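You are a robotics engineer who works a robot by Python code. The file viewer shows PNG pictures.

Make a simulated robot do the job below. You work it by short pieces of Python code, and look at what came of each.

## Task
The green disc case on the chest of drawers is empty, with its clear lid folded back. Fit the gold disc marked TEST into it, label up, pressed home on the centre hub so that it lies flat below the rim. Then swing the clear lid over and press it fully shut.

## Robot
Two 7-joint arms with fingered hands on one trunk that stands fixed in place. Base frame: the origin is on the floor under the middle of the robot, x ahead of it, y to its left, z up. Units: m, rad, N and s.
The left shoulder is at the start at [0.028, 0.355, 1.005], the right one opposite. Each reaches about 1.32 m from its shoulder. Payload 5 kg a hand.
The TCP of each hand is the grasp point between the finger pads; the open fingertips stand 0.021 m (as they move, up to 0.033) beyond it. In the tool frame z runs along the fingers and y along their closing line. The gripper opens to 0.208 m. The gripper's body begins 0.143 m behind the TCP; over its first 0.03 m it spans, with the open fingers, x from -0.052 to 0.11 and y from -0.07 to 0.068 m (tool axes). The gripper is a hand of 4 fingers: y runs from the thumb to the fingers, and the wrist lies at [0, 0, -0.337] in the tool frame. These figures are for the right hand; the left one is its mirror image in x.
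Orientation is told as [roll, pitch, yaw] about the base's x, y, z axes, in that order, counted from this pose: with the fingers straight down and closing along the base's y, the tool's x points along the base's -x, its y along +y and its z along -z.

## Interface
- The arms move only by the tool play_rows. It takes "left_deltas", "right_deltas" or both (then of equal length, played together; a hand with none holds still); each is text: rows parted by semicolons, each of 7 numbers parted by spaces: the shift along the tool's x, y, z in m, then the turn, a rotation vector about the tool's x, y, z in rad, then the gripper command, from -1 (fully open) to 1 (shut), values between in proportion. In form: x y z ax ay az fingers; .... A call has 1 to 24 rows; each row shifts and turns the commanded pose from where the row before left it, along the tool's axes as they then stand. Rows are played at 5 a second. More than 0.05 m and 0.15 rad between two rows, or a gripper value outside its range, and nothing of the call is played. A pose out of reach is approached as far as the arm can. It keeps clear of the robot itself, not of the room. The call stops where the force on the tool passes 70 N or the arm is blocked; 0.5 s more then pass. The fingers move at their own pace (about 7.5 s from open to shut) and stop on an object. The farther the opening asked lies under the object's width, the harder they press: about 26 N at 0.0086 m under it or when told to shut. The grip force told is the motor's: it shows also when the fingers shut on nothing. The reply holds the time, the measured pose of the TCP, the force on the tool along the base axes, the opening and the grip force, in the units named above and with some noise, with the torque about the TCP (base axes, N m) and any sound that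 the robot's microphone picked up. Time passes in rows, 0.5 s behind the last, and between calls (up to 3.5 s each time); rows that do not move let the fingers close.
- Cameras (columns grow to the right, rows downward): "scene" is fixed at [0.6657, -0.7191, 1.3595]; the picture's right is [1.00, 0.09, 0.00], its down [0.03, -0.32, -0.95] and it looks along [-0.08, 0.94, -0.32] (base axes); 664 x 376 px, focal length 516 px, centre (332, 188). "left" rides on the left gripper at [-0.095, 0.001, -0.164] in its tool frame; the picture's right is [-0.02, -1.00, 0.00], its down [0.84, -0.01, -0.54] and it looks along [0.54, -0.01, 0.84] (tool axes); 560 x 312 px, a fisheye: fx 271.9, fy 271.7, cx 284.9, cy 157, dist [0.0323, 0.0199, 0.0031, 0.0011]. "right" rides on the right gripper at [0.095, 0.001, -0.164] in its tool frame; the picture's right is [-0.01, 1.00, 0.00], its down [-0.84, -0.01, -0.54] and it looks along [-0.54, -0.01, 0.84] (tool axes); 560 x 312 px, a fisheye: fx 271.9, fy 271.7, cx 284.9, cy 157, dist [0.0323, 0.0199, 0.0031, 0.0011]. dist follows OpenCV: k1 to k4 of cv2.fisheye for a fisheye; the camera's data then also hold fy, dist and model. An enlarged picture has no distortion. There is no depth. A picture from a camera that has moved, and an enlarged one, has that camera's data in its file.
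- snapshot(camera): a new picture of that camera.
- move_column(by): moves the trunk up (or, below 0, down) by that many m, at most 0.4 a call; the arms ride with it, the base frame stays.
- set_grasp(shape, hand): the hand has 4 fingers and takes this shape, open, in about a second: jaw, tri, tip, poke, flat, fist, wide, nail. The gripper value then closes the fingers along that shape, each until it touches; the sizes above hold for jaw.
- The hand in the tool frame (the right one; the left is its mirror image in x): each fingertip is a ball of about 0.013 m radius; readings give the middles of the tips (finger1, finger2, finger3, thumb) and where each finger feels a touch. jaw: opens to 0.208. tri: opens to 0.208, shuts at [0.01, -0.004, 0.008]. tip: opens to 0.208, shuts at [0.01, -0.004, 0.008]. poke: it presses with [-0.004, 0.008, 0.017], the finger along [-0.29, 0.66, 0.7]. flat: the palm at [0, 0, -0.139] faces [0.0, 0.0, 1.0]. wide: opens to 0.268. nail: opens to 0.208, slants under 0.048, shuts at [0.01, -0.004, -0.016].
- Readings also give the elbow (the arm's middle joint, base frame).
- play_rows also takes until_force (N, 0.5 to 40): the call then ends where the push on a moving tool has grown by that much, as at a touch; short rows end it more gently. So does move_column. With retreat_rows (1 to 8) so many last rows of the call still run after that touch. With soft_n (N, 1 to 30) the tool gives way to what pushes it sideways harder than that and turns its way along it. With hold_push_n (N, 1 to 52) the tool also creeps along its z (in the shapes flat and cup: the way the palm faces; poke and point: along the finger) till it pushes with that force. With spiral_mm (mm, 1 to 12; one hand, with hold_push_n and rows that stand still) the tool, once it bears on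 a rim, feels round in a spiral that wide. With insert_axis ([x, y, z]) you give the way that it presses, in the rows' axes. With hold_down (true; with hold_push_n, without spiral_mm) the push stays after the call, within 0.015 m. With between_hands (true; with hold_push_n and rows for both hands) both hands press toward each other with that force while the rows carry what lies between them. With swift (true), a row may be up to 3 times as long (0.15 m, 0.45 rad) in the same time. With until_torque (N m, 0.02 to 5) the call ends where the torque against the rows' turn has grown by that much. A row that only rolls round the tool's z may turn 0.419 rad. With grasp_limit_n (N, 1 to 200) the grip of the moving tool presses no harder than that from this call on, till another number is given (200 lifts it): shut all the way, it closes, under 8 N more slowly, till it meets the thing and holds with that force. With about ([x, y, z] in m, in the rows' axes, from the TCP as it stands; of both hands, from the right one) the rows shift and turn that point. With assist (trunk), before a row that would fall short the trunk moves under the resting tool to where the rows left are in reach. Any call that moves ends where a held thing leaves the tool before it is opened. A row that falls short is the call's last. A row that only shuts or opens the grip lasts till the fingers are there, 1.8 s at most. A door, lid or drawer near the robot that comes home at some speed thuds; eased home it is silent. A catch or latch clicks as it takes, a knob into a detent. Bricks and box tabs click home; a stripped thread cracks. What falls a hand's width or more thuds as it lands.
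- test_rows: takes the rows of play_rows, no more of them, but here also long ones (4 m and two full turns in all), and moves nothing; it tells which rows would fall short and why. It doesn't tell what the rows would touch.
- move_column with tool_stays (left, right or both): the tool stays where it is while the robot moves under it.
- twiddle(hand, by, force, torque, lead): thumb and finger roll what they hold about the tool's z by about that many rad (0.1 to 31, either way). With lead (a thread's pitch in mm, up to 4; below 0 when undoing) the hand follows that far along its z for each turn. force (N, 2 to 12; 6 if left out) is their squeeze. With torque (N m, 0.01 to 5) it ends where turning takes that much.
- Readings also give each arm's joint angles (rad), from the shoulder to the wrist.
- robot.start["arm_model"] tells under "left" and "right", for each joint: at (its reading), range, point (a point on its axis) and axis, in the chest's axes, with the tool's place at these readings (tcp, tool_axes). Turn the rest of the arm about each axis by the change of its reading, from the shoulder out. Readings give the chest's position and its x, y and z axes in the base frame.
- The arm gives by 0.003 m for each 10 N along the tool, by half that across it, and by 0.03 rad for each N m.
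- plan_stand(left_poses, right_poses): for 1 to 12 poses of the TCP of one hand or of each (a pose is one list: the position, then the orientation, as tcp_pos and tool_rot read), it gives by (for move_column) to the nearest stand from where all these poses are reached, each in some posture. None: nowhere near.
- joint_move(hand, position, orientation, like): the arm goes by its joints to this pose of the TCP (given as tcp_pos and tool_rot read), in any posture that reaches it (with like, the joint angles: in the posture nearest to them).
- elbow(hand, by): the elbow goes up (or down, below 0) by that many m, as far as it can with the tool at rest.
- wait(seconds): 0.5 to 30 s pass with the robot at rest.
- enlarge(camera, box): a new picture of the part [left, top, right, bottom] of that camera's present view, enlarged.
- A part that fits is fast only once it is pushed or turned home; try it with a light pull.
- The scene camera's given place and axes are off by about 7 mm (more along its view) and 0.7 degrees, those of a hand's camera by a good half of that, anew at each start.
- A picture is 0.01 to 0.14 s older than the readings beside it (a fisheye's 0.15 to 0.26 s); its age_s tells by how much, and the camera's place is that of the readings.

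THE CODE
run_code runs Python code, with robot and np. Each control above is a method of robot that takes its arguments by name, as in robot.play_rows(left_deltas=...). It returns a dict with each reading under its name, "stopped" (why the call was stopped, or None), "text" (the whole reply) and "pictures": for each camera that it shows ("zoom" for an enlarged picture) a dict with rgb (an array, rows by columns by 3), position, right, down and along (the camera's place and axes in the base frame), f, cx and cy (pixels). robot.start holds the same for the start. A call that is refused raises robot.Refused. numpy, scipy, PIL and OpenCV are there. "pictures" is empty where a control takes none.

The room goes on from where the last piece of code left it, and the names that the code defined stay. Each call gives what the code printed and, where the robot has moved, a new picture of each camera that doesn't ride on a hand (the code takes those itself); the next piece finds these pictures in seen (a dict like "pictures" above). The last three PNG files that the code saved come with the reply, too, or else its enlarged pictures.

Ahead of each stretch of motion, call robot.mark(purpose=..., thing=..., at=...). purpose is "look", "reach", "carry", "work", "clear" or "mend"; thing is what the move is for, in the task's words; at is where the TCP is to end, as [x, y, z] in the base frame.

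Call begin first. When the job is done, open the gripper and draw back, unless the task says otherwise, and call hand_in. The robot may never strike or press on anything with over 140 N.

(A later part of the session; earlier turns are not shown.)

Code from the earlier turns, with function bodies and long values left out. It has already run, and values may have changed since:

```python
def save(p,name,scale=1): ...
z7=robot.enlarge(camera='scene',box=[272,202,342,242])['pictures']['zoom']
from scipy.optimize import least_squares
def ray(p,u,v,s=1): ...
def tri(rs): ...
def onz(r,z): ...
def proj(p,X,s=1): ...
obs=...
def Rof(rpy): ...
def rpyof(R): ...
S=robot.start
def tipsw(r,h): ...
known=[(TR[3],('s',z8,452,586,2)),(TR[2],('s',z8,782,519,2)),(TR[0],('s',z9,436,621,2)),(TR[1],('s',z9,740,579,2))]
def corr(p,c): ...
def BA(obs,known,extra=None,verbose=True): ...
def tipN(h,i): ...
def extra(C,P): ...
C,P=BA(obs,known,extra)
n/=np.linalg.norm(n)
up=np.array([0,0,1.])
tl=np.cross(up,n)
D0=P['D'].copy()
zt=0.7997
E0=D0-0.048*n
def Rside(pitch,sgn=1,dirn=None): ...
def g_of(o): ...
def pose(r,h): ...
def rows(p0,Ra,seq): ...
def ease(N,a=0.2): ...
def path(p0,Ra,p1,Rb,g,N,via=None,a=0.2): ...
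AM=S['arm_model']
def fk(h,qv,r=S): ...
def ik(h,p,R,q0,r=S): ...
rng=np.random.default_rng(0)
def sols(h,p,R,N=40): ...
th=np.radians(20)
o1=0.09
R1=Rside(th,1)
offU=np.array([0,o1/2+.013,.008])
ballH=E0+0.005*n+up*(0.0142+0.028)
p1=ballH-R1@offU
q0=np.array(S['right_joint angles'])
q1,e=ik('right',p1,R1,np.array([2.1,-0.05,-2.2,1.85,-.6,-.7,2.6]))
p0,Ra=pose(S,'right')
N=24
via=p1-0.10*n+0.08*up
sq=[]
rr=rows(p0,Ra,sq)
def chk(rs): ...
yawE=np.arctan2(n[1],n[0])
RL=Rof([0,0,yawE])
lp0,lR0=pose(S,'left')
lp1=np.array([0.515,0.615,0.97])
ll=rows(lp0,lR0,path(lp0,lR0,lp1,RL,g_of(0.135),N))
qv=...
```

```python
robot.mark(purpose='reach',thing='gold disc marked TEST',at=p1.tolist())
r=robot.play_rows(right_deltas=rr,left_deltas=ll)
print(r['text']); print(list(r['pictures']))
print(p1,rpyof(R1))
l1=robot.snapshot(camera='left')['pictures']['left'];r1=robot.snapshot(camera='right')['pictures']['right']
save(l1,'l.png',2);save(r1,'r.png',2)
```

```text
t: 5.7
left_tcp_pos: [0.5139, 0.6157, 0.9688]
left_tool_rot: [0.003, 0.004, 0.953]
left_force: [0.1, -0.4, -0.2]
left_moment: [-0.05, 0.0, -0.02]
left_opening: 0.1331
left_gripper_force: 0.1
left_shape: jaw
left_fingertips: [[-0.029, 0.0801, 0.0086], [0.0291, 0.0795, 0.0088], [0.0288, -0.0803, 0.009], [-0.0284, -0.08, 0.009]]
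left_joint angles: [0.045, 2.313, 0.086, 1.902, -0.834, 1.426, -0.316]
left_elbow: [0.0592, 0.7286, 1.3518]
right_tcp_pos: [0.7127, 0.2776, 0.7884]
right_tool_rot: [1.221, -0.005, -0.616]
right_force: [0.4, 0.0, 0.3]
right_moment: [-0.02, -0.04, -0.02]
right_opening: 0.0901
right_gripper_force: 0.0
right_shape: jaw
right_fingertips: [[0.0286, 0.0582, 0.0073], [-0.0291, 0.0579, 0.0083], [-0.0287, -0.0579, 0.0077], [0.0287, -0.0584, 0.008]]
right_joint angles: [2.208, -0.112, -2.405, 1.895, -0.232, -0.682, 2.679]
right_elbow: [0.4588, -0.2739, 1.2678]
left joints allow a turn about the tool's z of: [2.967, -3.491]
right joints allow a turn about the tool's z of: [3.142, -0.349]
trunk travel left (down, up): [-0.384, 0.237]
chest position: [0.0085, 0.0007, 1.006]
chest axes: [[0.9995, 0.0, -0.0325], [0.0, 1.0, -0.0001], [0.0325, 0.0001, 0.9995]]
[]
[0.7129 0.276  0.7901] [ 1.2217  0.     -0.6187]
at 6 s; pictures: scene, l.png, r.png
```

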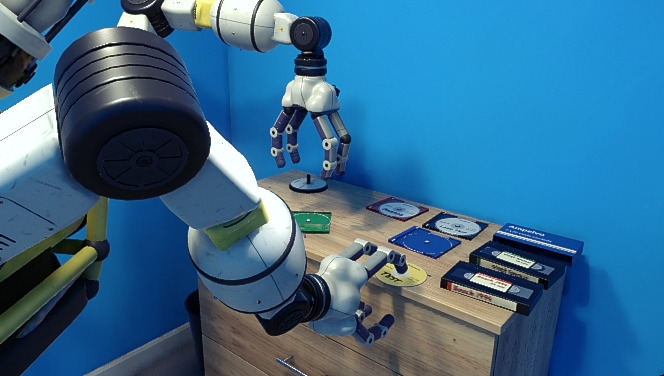

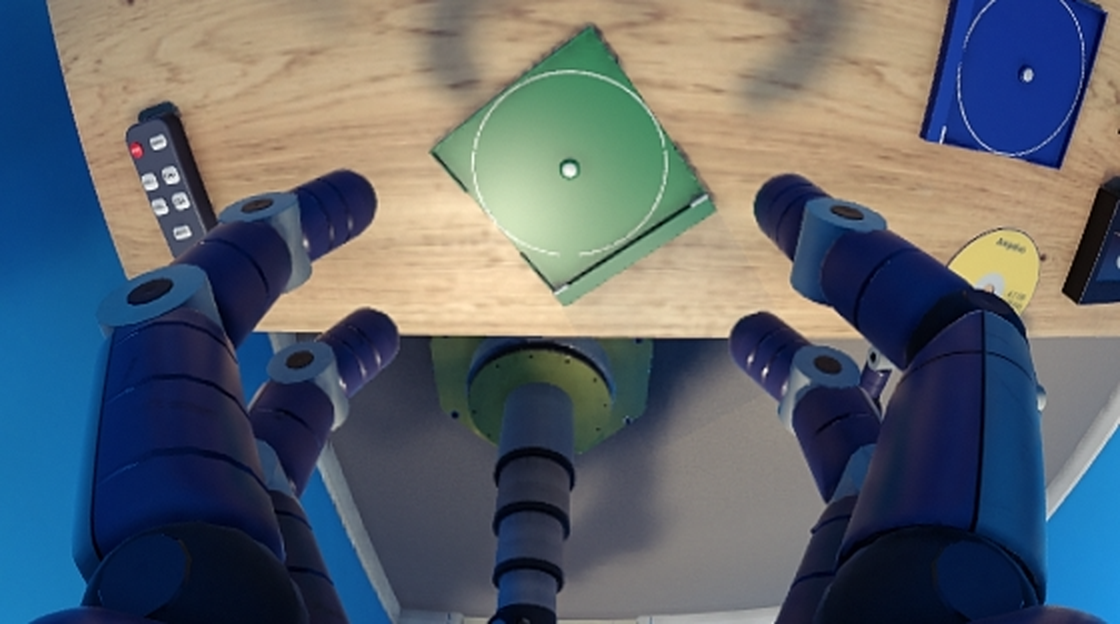

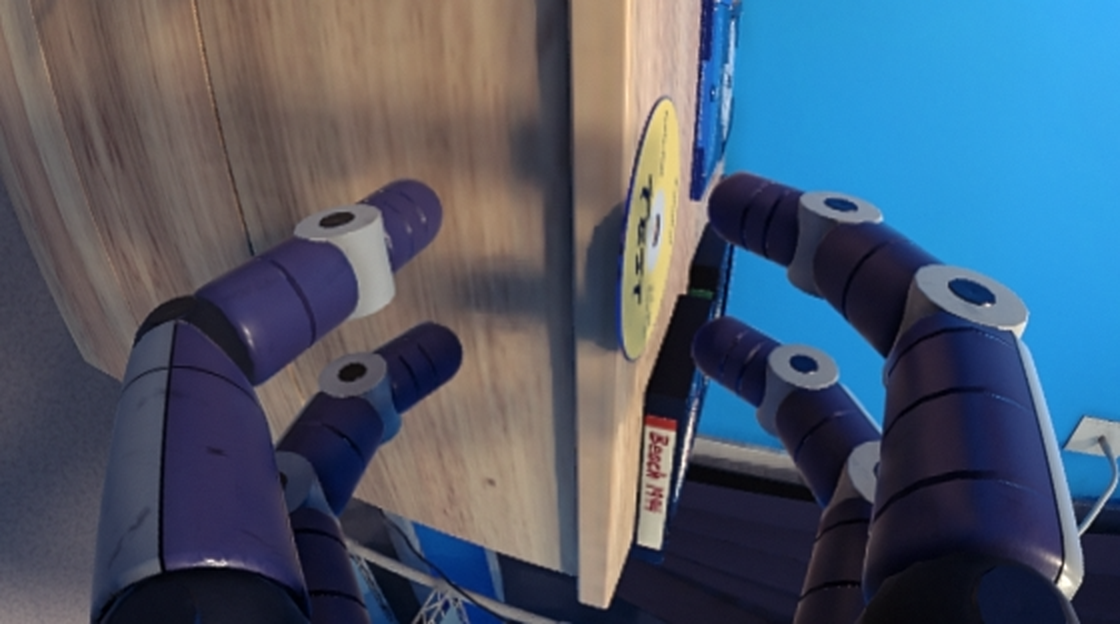

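```python
def zoom(cam,box,name=None,s=2):
    z=robot.enlarge(camera=cam,box=[int(round(b)) for b in box])['pictures']['zoom']
    if name: save(z,name,s)
    return z
a1=zoom('left',[205,5,365,165],'a1.png'); a2=zoom('right',[255,45,395,185],'a2.png'); a3=zoom('scene',[300,230,460,350],'a3.png')
print(proj(corr(a2,C['r']),D0,2),[ (k,proj(corr(a1,C['l']),P[k],2)) for k in ('A','B','HL','HR','HLi','HRi','SL','SR')])
```

```text
[539.15   585.3606] [('A', array([111.1331, 547.6686])), ('B', array([634.8738, 113.5261])), ('HL', array([ 516.6635, 1013.2158])), ('HR', array([1003.8926,  698.9715])), ('HLi', array([557.5996, 983.3104])), ('HRi', array([949.722 , 729.2644])), ('SL', array([ 549.753 , 1050.8665])), ('SR', array([1032.6919,  741.6415]))]
at 6 s; pictures: a1.png, a2.png, a3.png
```

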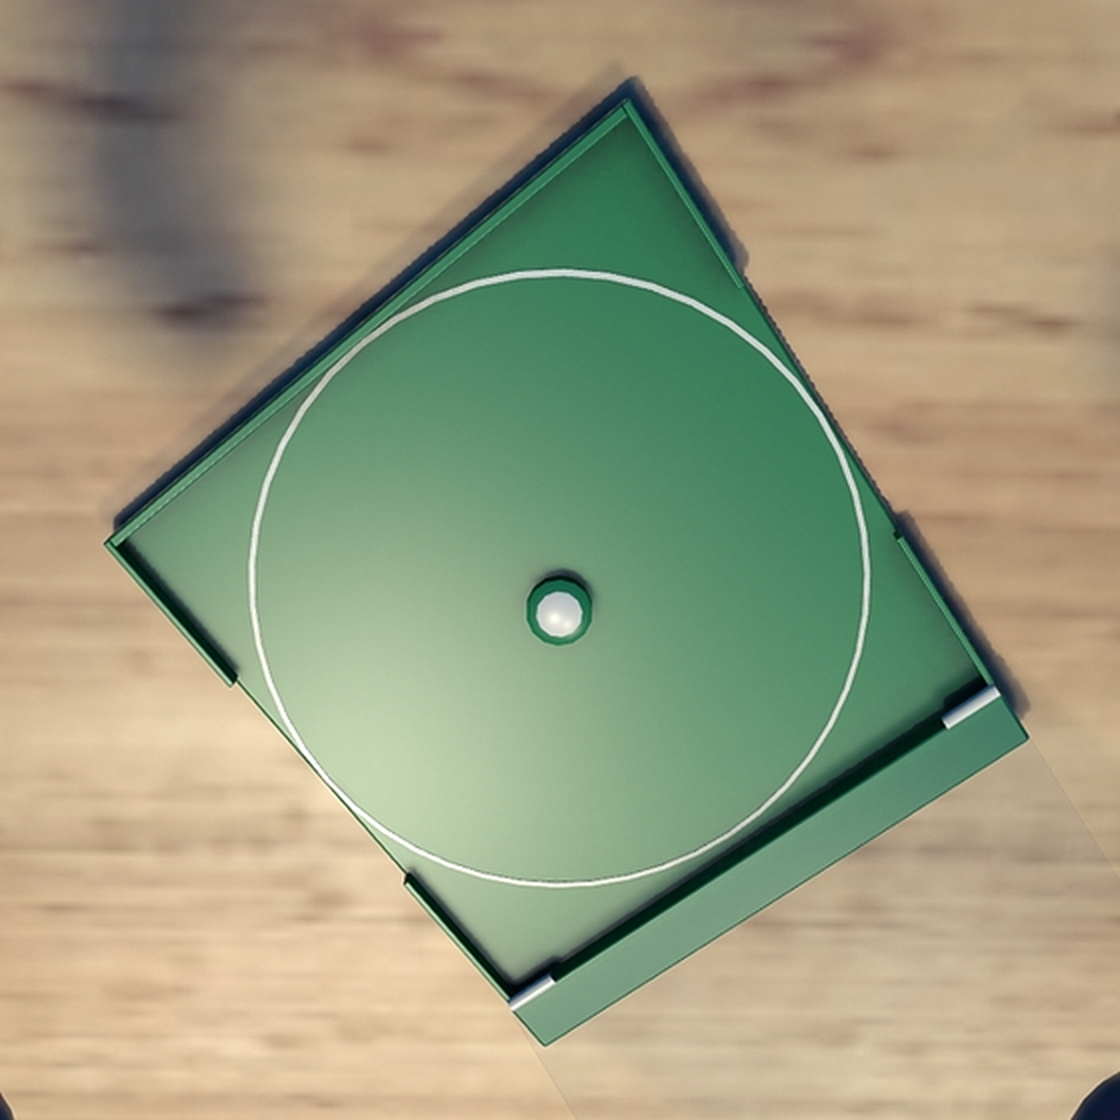

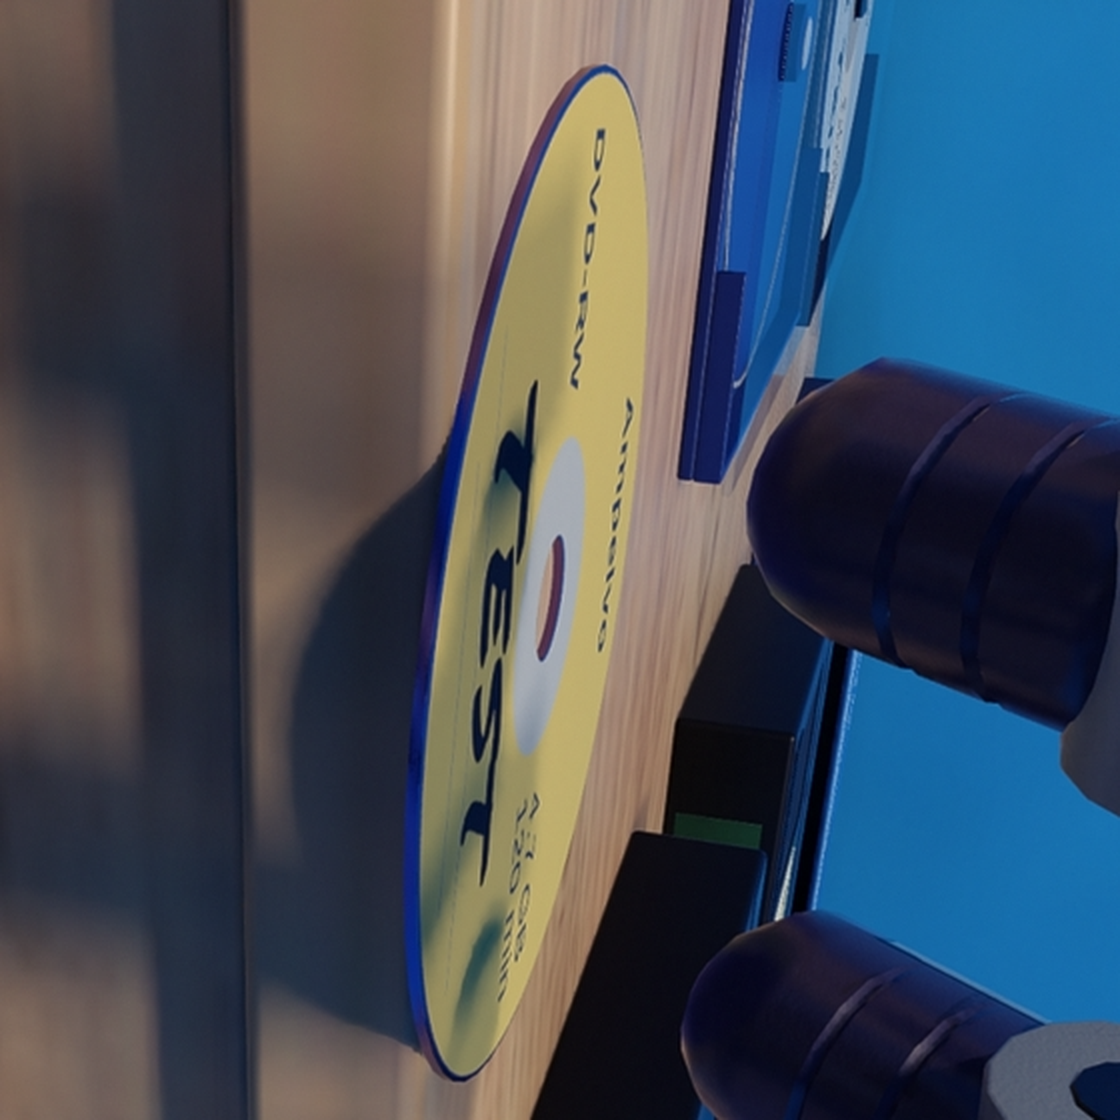

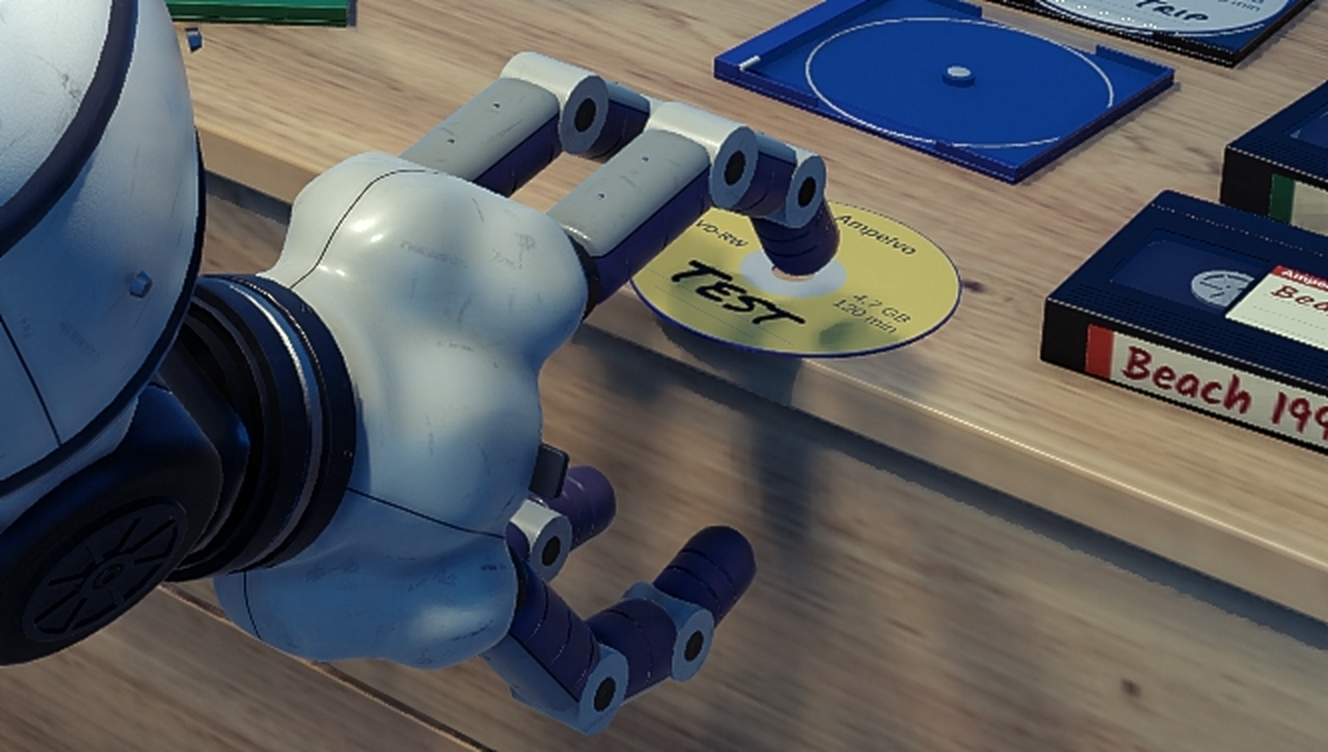

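```python
for k,uv in dict(A=(105,543),B=(627,99),HL=(511,1006),HR=(998,690),HLi=(552,979),HRi=(945,722),SL=(545,1046),SR=(1028,737)).items(): obs[k].append(('l',a1,*uv,2))
obs['hub']=[('l',a1,559,613,2),('s',z7,690,339,2)]
obs['D'].append(('r',a2,551,594,2))
C,P=BA(obs,known,extra)
D0=P['D'].copy(); zt=D0[2]-.0012; E0=D0-.048*n;E0[2]=zt
def uvz(X): X=np.atleast_2d(X)-E0; return np.c_[X@n,X@tl,X[:,2]]
print(uvz(tipsw(r,'right')))
```

```text
s [ 0.0054  0.0015  0.0044  0.0026  0.0147 -0.0113] [0.0017 0.0022 0.0029 0.0021 0.0015 0.0026]
r [-0.0036 -0.0011  0.0007  0.0068  0.003   0.0096] [0.0005 0.0006 0.0005 0.0024 0.0014 0.0019]
l [ 0.0019  0.002  -0.0023  0.0056 -0.0003  0.0003] [0.0005 0.0008 0.0006 0.0036 0.0015 0.0015]
A [0.4477 0.672  0.8084] [0.0007 0.0008 0.001 ] [0.2, 0.3, 0.2, 0.1]
B [0.5711 0.6759 0.8084] [0.0008 0.0009 0.0011] [0.4, 0.7, 0.6]
HL [0.4522 0.5437 0.8101] [0.0007 0.0009 0.0009] [0.3, 0.3, 0.8, 0.5]
HR [0.5758 0.5478 0.8101] [0.0007 0.0009 0.0009] [0.2, 0.4, 0.5, 0.6]
HLi [0.4639 0.5445 0.8097] [0.0007 0.0009 0.001 ] [0.2, 0.1, 0.1]
HRi [0.5638 0.5479 0.8098] [0.0007 0.0008 0.001 ] [0.2, 0.6, 0.4, 0.4]
SL [0.4524 0.5307 0.8097] [0.0007 0.001  0.001 ] [0.5, 0.6, 0.1, 0.3]
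SR [0.5764 0.5356 0.8096] [0.0007 0.0009 0.001 ] [0.2, 0.2, 0.3]
SLb [0.4521 0.5316 0.8006] [0.0008 0.0015 0.001 ] [0.2, 0.1]
LL [0.456  0.4286 0.8735] [0.0007 0.0017 0.0014] [0.0, 0.0]
LR [0.5805 0.4337 0.873 ] [0.0006 0.001  0.0009] [0.2, 0.1, 0.2]
D [0.7543 0.3346 0.8018] [0.0009 0.001  0.0008] [0.5, 0.1, 1.0, 1.9]
hub [0.5116 0.6108 0.8076] [0.0008 0.0009 0.0012] [0.0, 0.0]
known [1.4, 1.1, 0.4, 0.4]
[[ 0.0042  0.0297  0.0398]
 [ 0.0051 -0.028   0.0395]
 [-0.0351 -0.0282 -0.0691]
 [-0.0352  0.0292 -0.0699]]
at 6 s; pictures: none, as the robot has not moved
```

```python
def short(r,h):
    print('t',r['t'],'stopped',r['stopped'])
    print('\n'.join(l for l in r['text'].split('\n') if not l.startswith(('t:','chest','trunk',{'left':'right','right':'left','both':'zzz'}[h]))))
pc,Rc=p1,R1
g1=g_of(o1)
pa=pc+0.017*n-0.021*up
sq=path(pc,Rc,pa,Rc,g1,7,via=pc+0.017*n-0.008*up,a=0)+[(pa-up*0.001*k,Rc,g1) for k in range(1,9)]
robot.mark(purpose='reach',thing='gold disc marked TEST',at=(pa-0.005*up).tolist())
r=robot.play_rows(right_deltas=rows(pc,Rc,sq),until_force=1.8)
short(r,'right');print(uvz(tipsw(r,'right')))
a2=zoom('right',[255,45,395,185],'a2.png')
```

```text
t 8.9 stopped None
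right_tcp_pos: [0.7235, 0.2915, 0.7616]
right_tool_rot: [1.221, -0.005, -0.614]
right_force: [-0.2, 0.4, 0.7]
right_moment: [0.01, -0.02, 0.01]
right_opening: 0.0902
right_gripper_force: 0.1
right_shape: jaw
right_fingertips: [[0.0286, 0.0582, 0.0073], [-0.0291, 0.0579, 0.0083], [-0.0287, -0.0579, 0.0077], [0.0287, -0.0584, 0.008]]
right_touch: [[0.0301, 0.0468, 0.0117], [-0.0288, 0.0468, 0.0115], -, -]
right_joint angles: [1.983, 0.016, -2.236, 1.838, -0.112, -0.646, 2.286]
right_elbow: [0.5109, -0.3369, 1.1738]
right joints allow a turn about the tool's z of: [3.142, -0.873]
[[ 0.0217  0.029   0.013 ]
 [ 0.0228 -0.0287  0.0127]
 [-0.0175 -0.029  -0.0959]
 [-0.0176  0.0284 -0.0967]]
at 9 s; pictures: scene, a2.png
```

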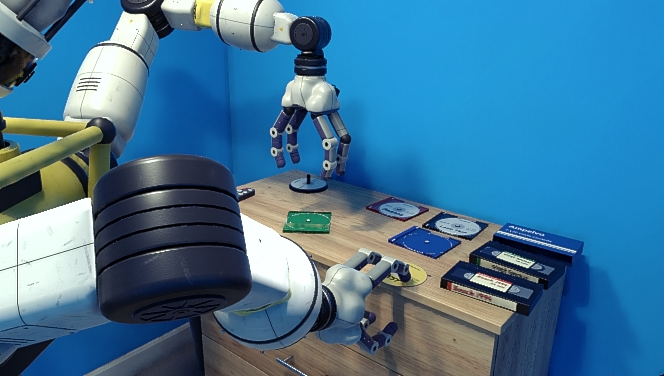

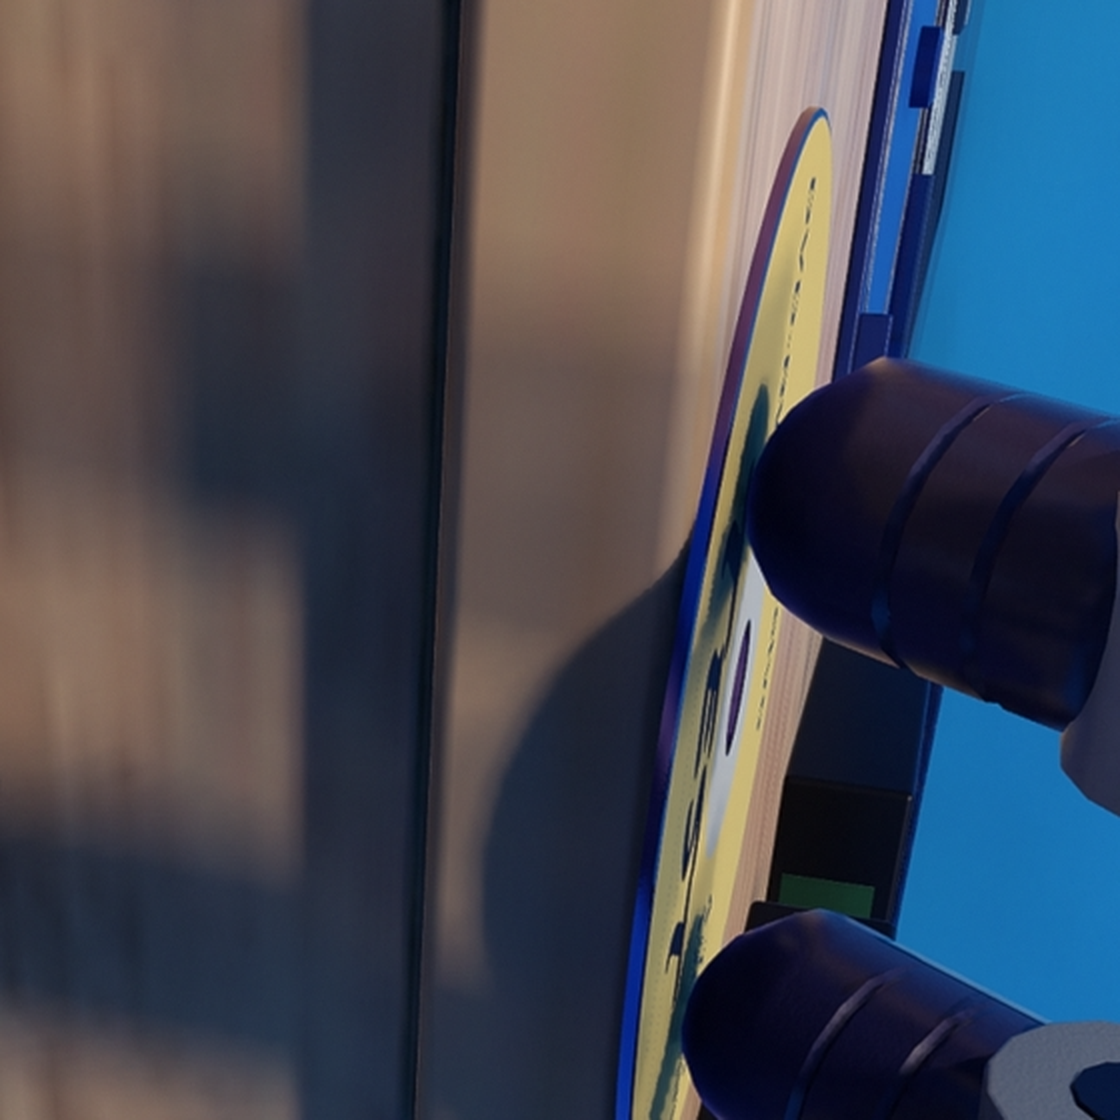

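```python
pc=pa-0.008*up
pb=pc-0.001*up
sq=[(pb,Rc,g1)]+path(pb,Rc,pb-0.024*n,Rc,g1,8)
robot.mark(purpose='work',thing='gold disc marked TEST',at=sq[-1][0].tolist())
r=robot.play_rows(right_deltas=rows(pc,Rc,sq)); pc=sq[-1][0]
short(r,'right');print(pc,uvz(tipsw(r,'right')))
a2=zoom('right',[255,45,395,185],'a2.png');a3=zoom('scene',[345,245,455,310],'a3.png');a1=zoom('left',[460,100,540,180],'a1.png')
```

```text
t 11.2 stopped None
right_tcp_pos: [0.7074, 0.271, 0.7606]
right_tool_rot: [1.224, -0.003, -0.614]
right_force: [1.0, 0.6, 4.0]
right_moment: [0.07, -0.05, -0.03]
right_opening: 0.0902
right_gripper_force: 0.0
right_shape: jaw
right_fingertips: [[0.0287, 0.0591, 0.0096], [-0.0294, 0.0587, 0.0094], [-0.0287, -0.0579, 0.0077], [0.0287, -0.0584, 0.008]]
right_touch: [[0.0299, 0.0474, 0.0123], [-0.0286, 0.0478, 0.0128], -, -]
right_joint angles: [1.986, 0.049, -2.243, 1.899, -0.131, -0.677, 2.285]
right_elbow: [0.5093, -0.3519, 1.1742]
right joints allow a turn about the tool's z of: [3.142, -0.873]
[0.7088 0.2703 0.7601] [[-0.002   0.0303  0.0122]
 [-0.0021 -0.0278  0.0121]
 [-0.0433 -0.0277 -0.097 ]
 [-0.0435  0.0297 -0.0977]]
at 11 s; pictures: scene, a2.png, a3.png, a1.png
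```

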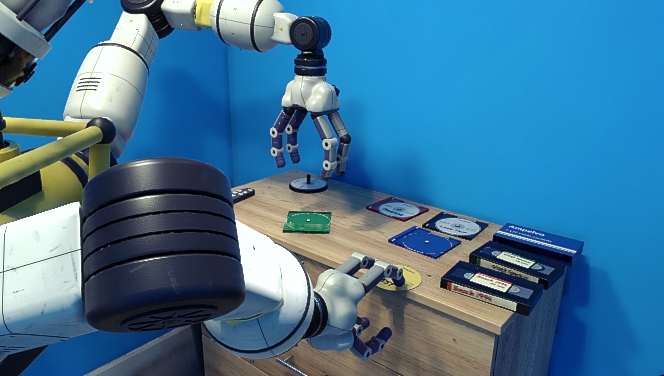

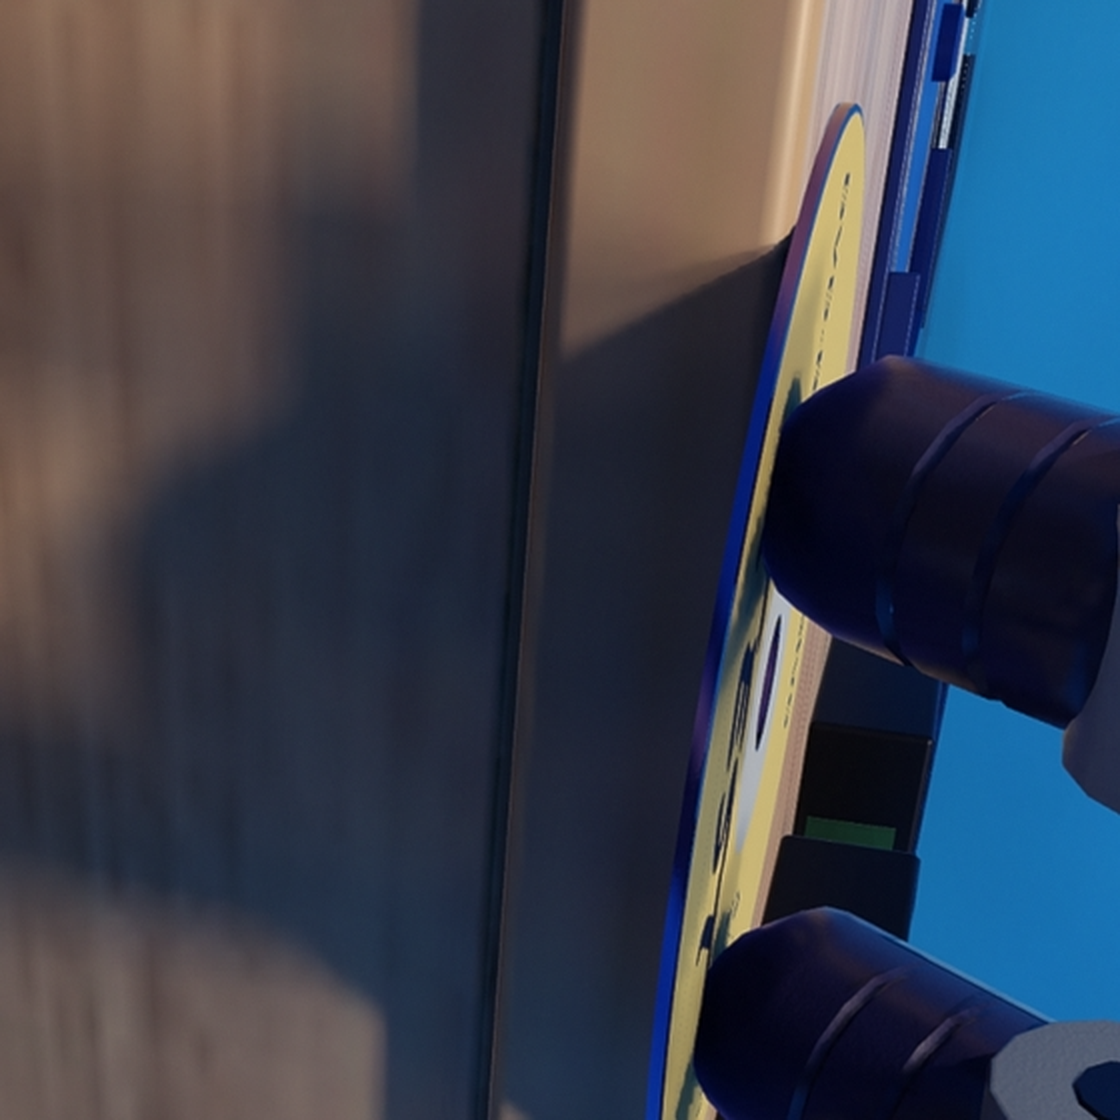

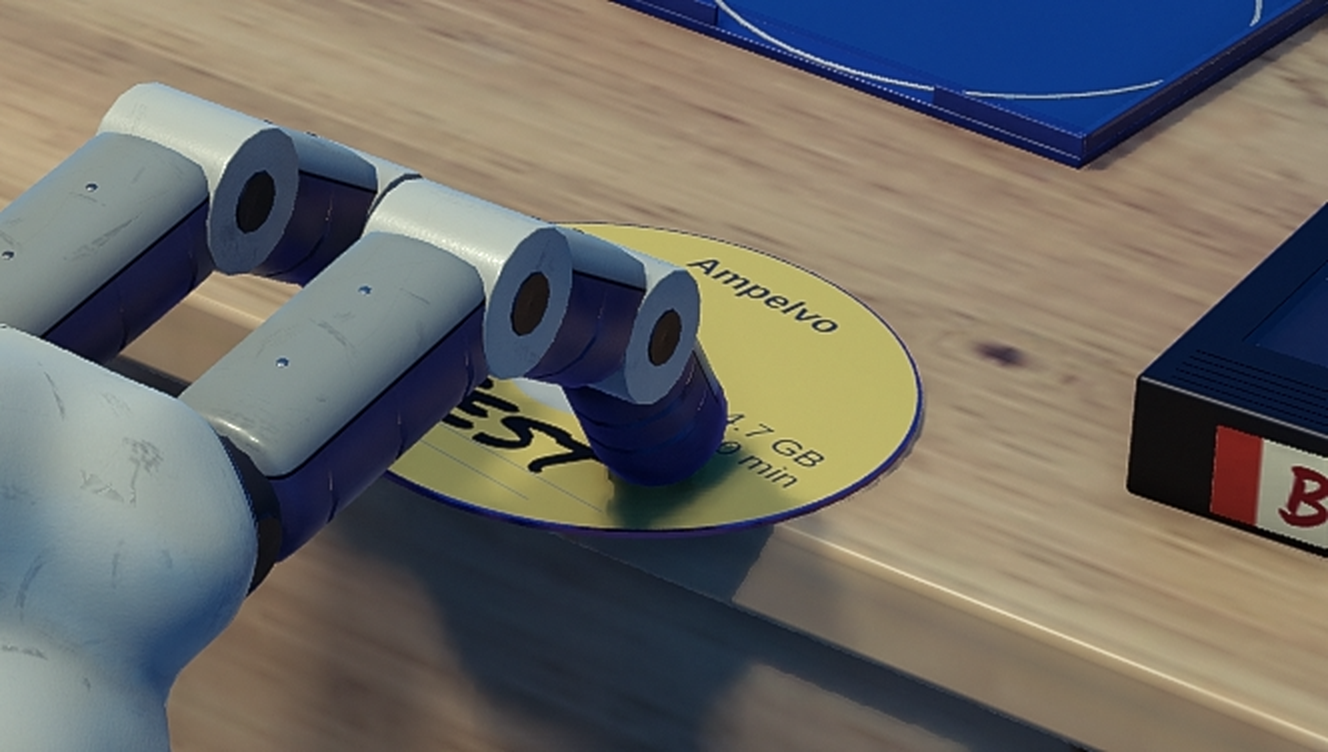

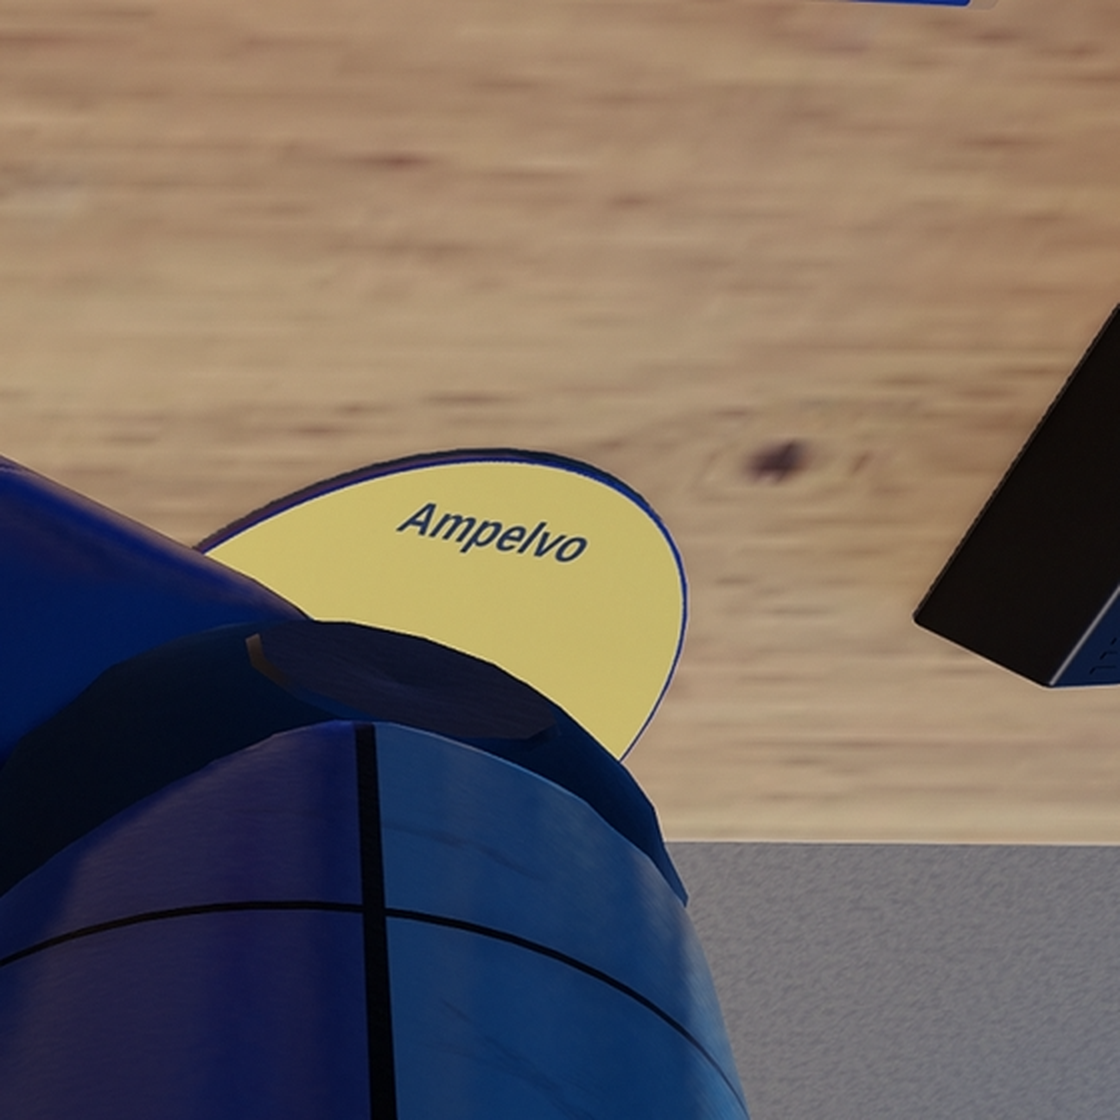

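```python
def fitdisc(views,c0,verbose=True,tiltsd=0.2):
    # views: (camkey,pic,scale,radius,points)
    rs=[(ray(corr(p,C[k]),u,v,s),rad) for k,p,s,rad,pts in views for u,v in pts]
    def f(x):
        c=x[:3];N=np.array([x[3],x[4],1]);N/=np.linalg.norm(N);out=[]
        for (o,d),rad in rs:
            X=o+d*((c-o)@N)/(d@N); e=X-c; L=np.linalg.norm(e); t=np.cross(N,e/L); m=np.cross(t,d); m/=np.linalg.norm(m)
            out.append((L-rad)*abs(m@e/L)/.0005)
        return np.r_[out,x[3:]/tiltsd]
    s=least_squares(f,np.r_[c0,0,0],loss='soft_l1')
    if verbose: print('disc',s.x,'rms mm',np.sqrt(np.mean(s.fun**2))*.5)
    return s.x
x=fitdisc([('s',a3,2,.06,[(560,222),(700,232),(800,265),(880,317),(921,392),(900,450),(830,498),(700,527),(560,524),(450,500),(385,470)]),
('l',a1,2,.06,[(205,550),(300,500),(400,467),(500,457),(600,478),(660,525),(687,600),(665,700),(625,760)]),
('r',a2,2,.06,[(852,104),(863,160),(825,190),(790,320),(745,530),(700,790),(667,1090)])],D0-.024*n)
print(uvz(x[:3]))
print('edge',uvz([onz(ray(corr(a1,C['l']),*u,2),zt) for u in ((680,842),(1110,846))]),uvz([onz(ray(corr(a3,C['s']),*u,2),zt) for u in ((820,541),(1250,736))]))
```

```text
disc [ 0.7402  0.3177  0.8016 -0.008  -0.0128] rms mm 0.4691501835244327
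[[0.0261 0.0017 0.001 ]]
edge [[ 0.0021 -0.0811  0.    ]
 [ 0.0023 -0.1676  0.    ]] [[-0.0008 -0.0631  0.    ]
 [-0.0085 -0.1537  0.    ]]
at 11 s; pictures: none, as the robot has not moved
```

```python
Rp=Rside(0,1); pp=E0-0.0245*n+0.001*tl; pp[2]=0.8016
sq=path(pc,Rc,pp,Rp,g_of(0.016),10,via=pc+0.02*up-0.001*n)
sq=[(a,B,g1 if i<3 else g) for i,(a,B,g) in enumerate(sq)]+[(pp,Rp,g_of(0.016))]*5
robot.mark(purpose='reach',thing='gold disc marked TEST',at=pp.tolist())
r=robot.play_rows(right_deltas=rows(pc,Rc,sq)); pc,Rc=pp,Rp
short(r,'right');print(pc,uvz(tipsw(r,'right')))
a2=zoom('right',[205,45,365,205],'a2.png');a3=zoom('scene',[345,245,455,310],'a3.png')
```

```text
t 14.6 stopped None
right_tcp_pos: [0.7112, 0.2777, 0.8016]
right_tool_rot: [1.565, 0.0, -0.617]
right_force: [-1.3, -1.1, 0.9]
right_mean force: [-0.33, -0.87, 0.4]
right_moment: [-0.04, 0.0, 0.0]
right_opening: 0.0172
right_gripper_force: 0.1
right_shape: jaw
right_fingertips: [[0.0289, 0.0209, 0.0096], [-0.0286, 0.0206, 0.0077], [-0.0288, -0.021, 0.0073], [0.0293, -0.0211, 0.008]]
right_touch: [-, -, [-0.0289, -0.018, 0.0229], -]
right_joint angles: [1.758, 0.127, -2.164, 1.881, -0.546, -0.922, 2.337]
right_elbow: [0.5337, -0.3896, 1.0644]
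right joints allow a turn about the tool's z of: [3.491, -5.76]
[0.7114 0.2762 0.8016] [[-0.0137  0.031   0.0219]
 [-0.0155 -0.0265  0.0216]
 [-0.0161 -0.0267 -0.02  ]
 [-0.0155  0.0314 -0.0201]]
at 15 s; pictures: scene, a2.png, a3.png
```

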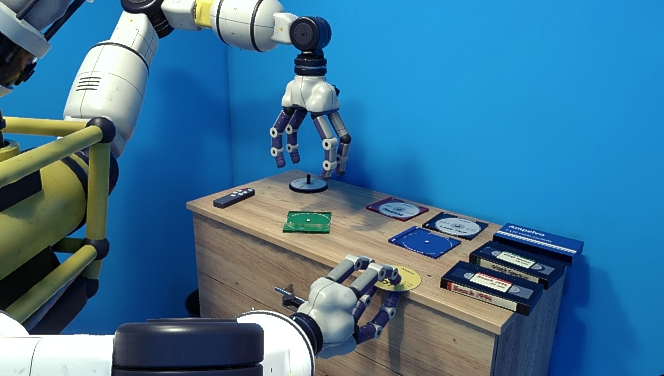

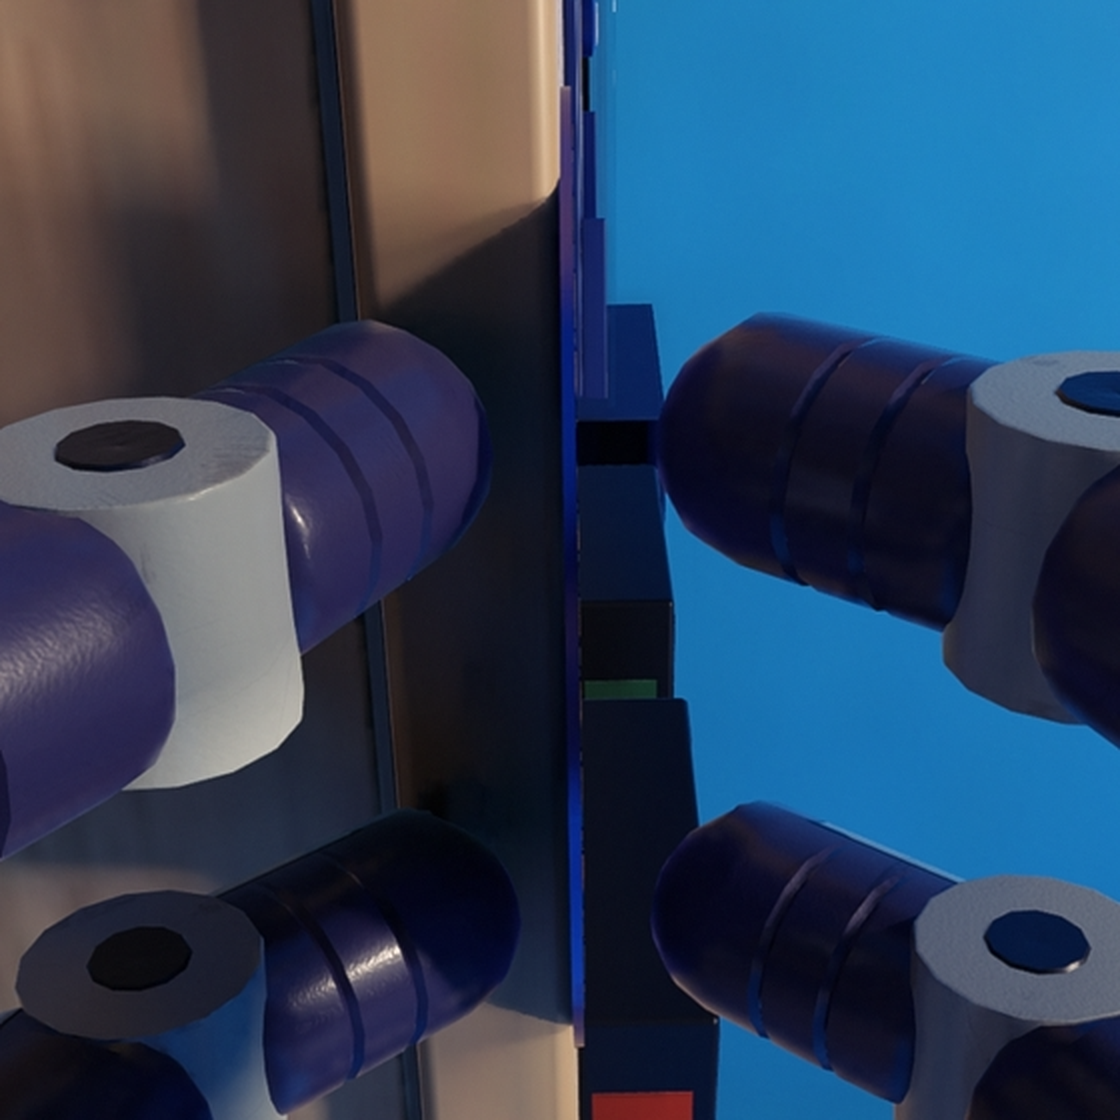

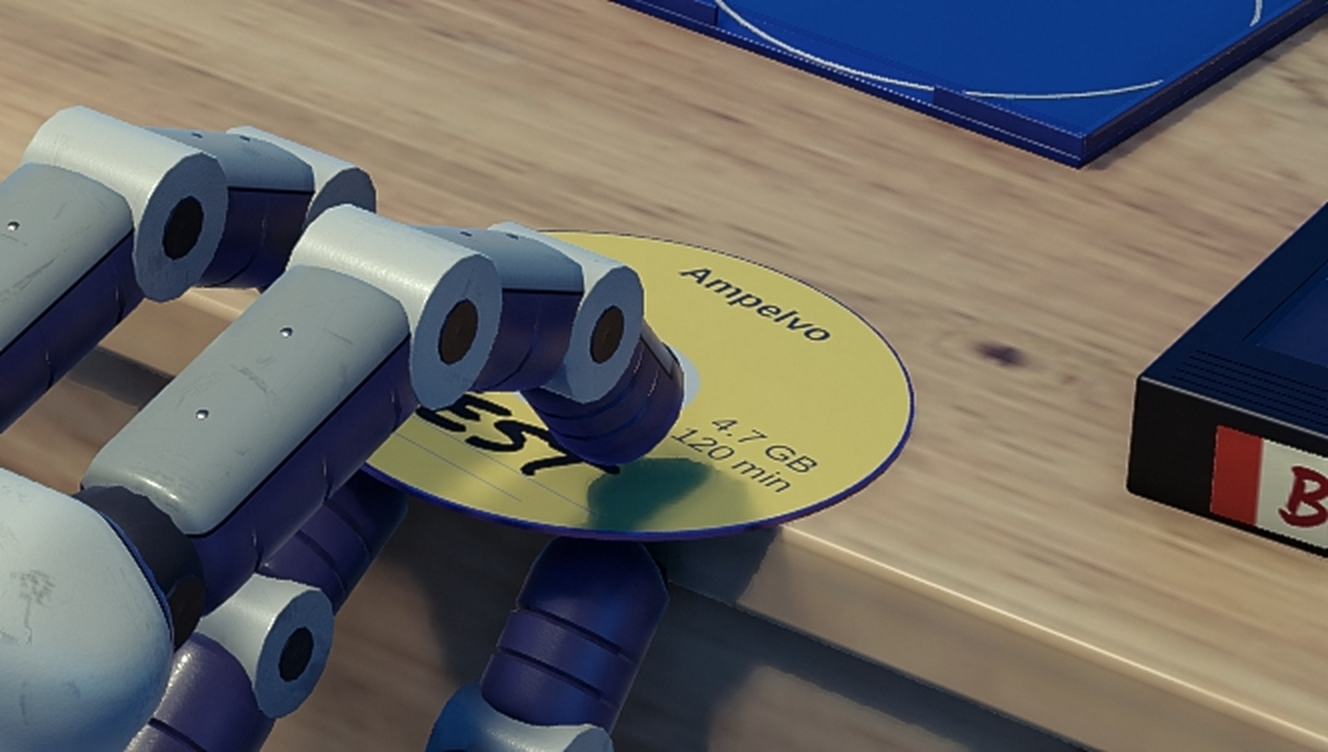

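```python
pp=pc-0.0025*n
sq=[(pp,Rc,g_of(0.016))]+[(pp,Rc,1)]*3
robot.mark(purpose='reach',thing='gold disc marked TEST',at=pp.tolist())
r=robot.play_rows(right_deltas=rows(pc,Rc,sq),grasp_limit_n=12); pc=pp
short(r,'right');print(pc,uvz(tipsw(r,'right')))
a2=zoom('right',[205,45,365,205],'a2.png');a3=zoom('scene',[345,245,455,310],'a3.png')
lc,LRc=lp1,RL
for dn,dt,h in ((0.06,0.0,0.875),(0.08,0.02,0.885),(0.1,0.03,0.89)):
    ph=pc+dn*n+dt*tl; ph[2]=h; dc=ph+0.0505*n
    print(dc,robot.test_rows(right_deltas=rows(pc,Rc,[(ph,Rc,1)]*2),left_deltas=rows(lc,LRc,[(dc+.06*up,RL,0),(dc+.008*up,RL,0)]))['text'])
    print(ik('left',dc+.008*up,RL,np.array(r['left_joint angles'])))
```

```text
t 16.0 stopped None
right_tcp_pos: [0.7106, 0.2739, 0.8012]
right_tool_rot: [1.566, -0.002, -0.616]
right_force: [-0.1, -0.2, 0.1]
right_mean force: [0.21, -0.09, -0.46]
right_moment: [0.03, -0.04, 0.01]
right_opening: 0.0
right_gripper_force: 12.2
right_shape: jaw
right_fingertips: [[0.0292, 0.01, 0.0078], [-0.0289, 0.0119, 0.0081], [-0.029, -0.0106, 0.0086], [0.0294, -0.0106, 0.0078]]
right_touch: [[0.0292, 0.0004, 0.0081], [-0.03, 0.0004, 0.0087], [-0.029, -0.0006, 0.0084], [0.0301, -0.001, 0.0076]]
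right_joint angles: [1.758, 0.133, -2.164, 1.887, -0.548, -0.923, 2.337]
right_elbow: [0.5354, -0.3918, 1.0673]
right joints allow a turn about the tool's z of: [3.491, -5.76]
[0.71   0.2741 0.8016] [[-0.019   0.0296  0.0105]
 [-0.0186 -0.0285  0.0125]
 [-0.0182 -0.0286 -0.01  ]
 [-0.0191  0.0297 -0.0101]]
[0.774  0.3641 0.875 ] every row is in reach
left fingertips at the last pose, as now bent (base frame): [[0.725, 0.434, 0.874], [0.692, 0.387, 0.874], [0.822, 0.294, 0.874], [0.856, 0.341, 0.874]]
right fingertips at the last pose, as now bent (base frame): [[0.725, 0.347, 0.885], [0.772, 0.314, 0.886], [0.772, 0.314, 0.864], [0.725, 0.347, 0.864]]
(array([-0.8119,  2.5656,  0.8421,  1.4756, -0.9458,  1.3957, -0.0003]), np.float64(0.0117612594581248))
[0.7694 0.392  0.885 ] every row is in reach
left fingertips at the last pose, as now bent (base frame): [[0.72, 0.462, 0.884], [0.687, 0.415, 0.884], [0.817, 0.322, 0.884], [0.851, 0.369, 0.884]]
right fingertips at the last pose, as now bent (base frame): [[0.72, 0.375, 0.895], [0.768, 0.341, 0.896], [0.768, 0.341, 0.874], [0.72, 0.375, 0.874]]
(array([-0.7461,  2.5656,  0.7448,  1.4784, -0.8888,  1.372 , -0.0648]), np.float64(0.00929415697628882))
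[0.7728 0.4141 0.89  ] every row is in reach
left fingertips at the last pose, as now bent (base frame): [[0.724, 0.484, 0.889], [0.69, 0.437, 0.889], [0.821, 0.344, 0.889], [0.854, 0.391, 0.889]]
right fingertips at the last pose, as now bent (base frame): [[0.724, 0.397, 0.9], [0.771, 0.364, 0.901], [0.771, 0.364, 0.879], [0.724, 0.397, 0.879]]
(array([-0.722 ,  2.5656,  0.6942,  1.4581, -0.8615,  1.3672, -0.1161]), np.float64(0.008457830502860373))
at 16 s; pictures: scene, a2.png, a3.png
```

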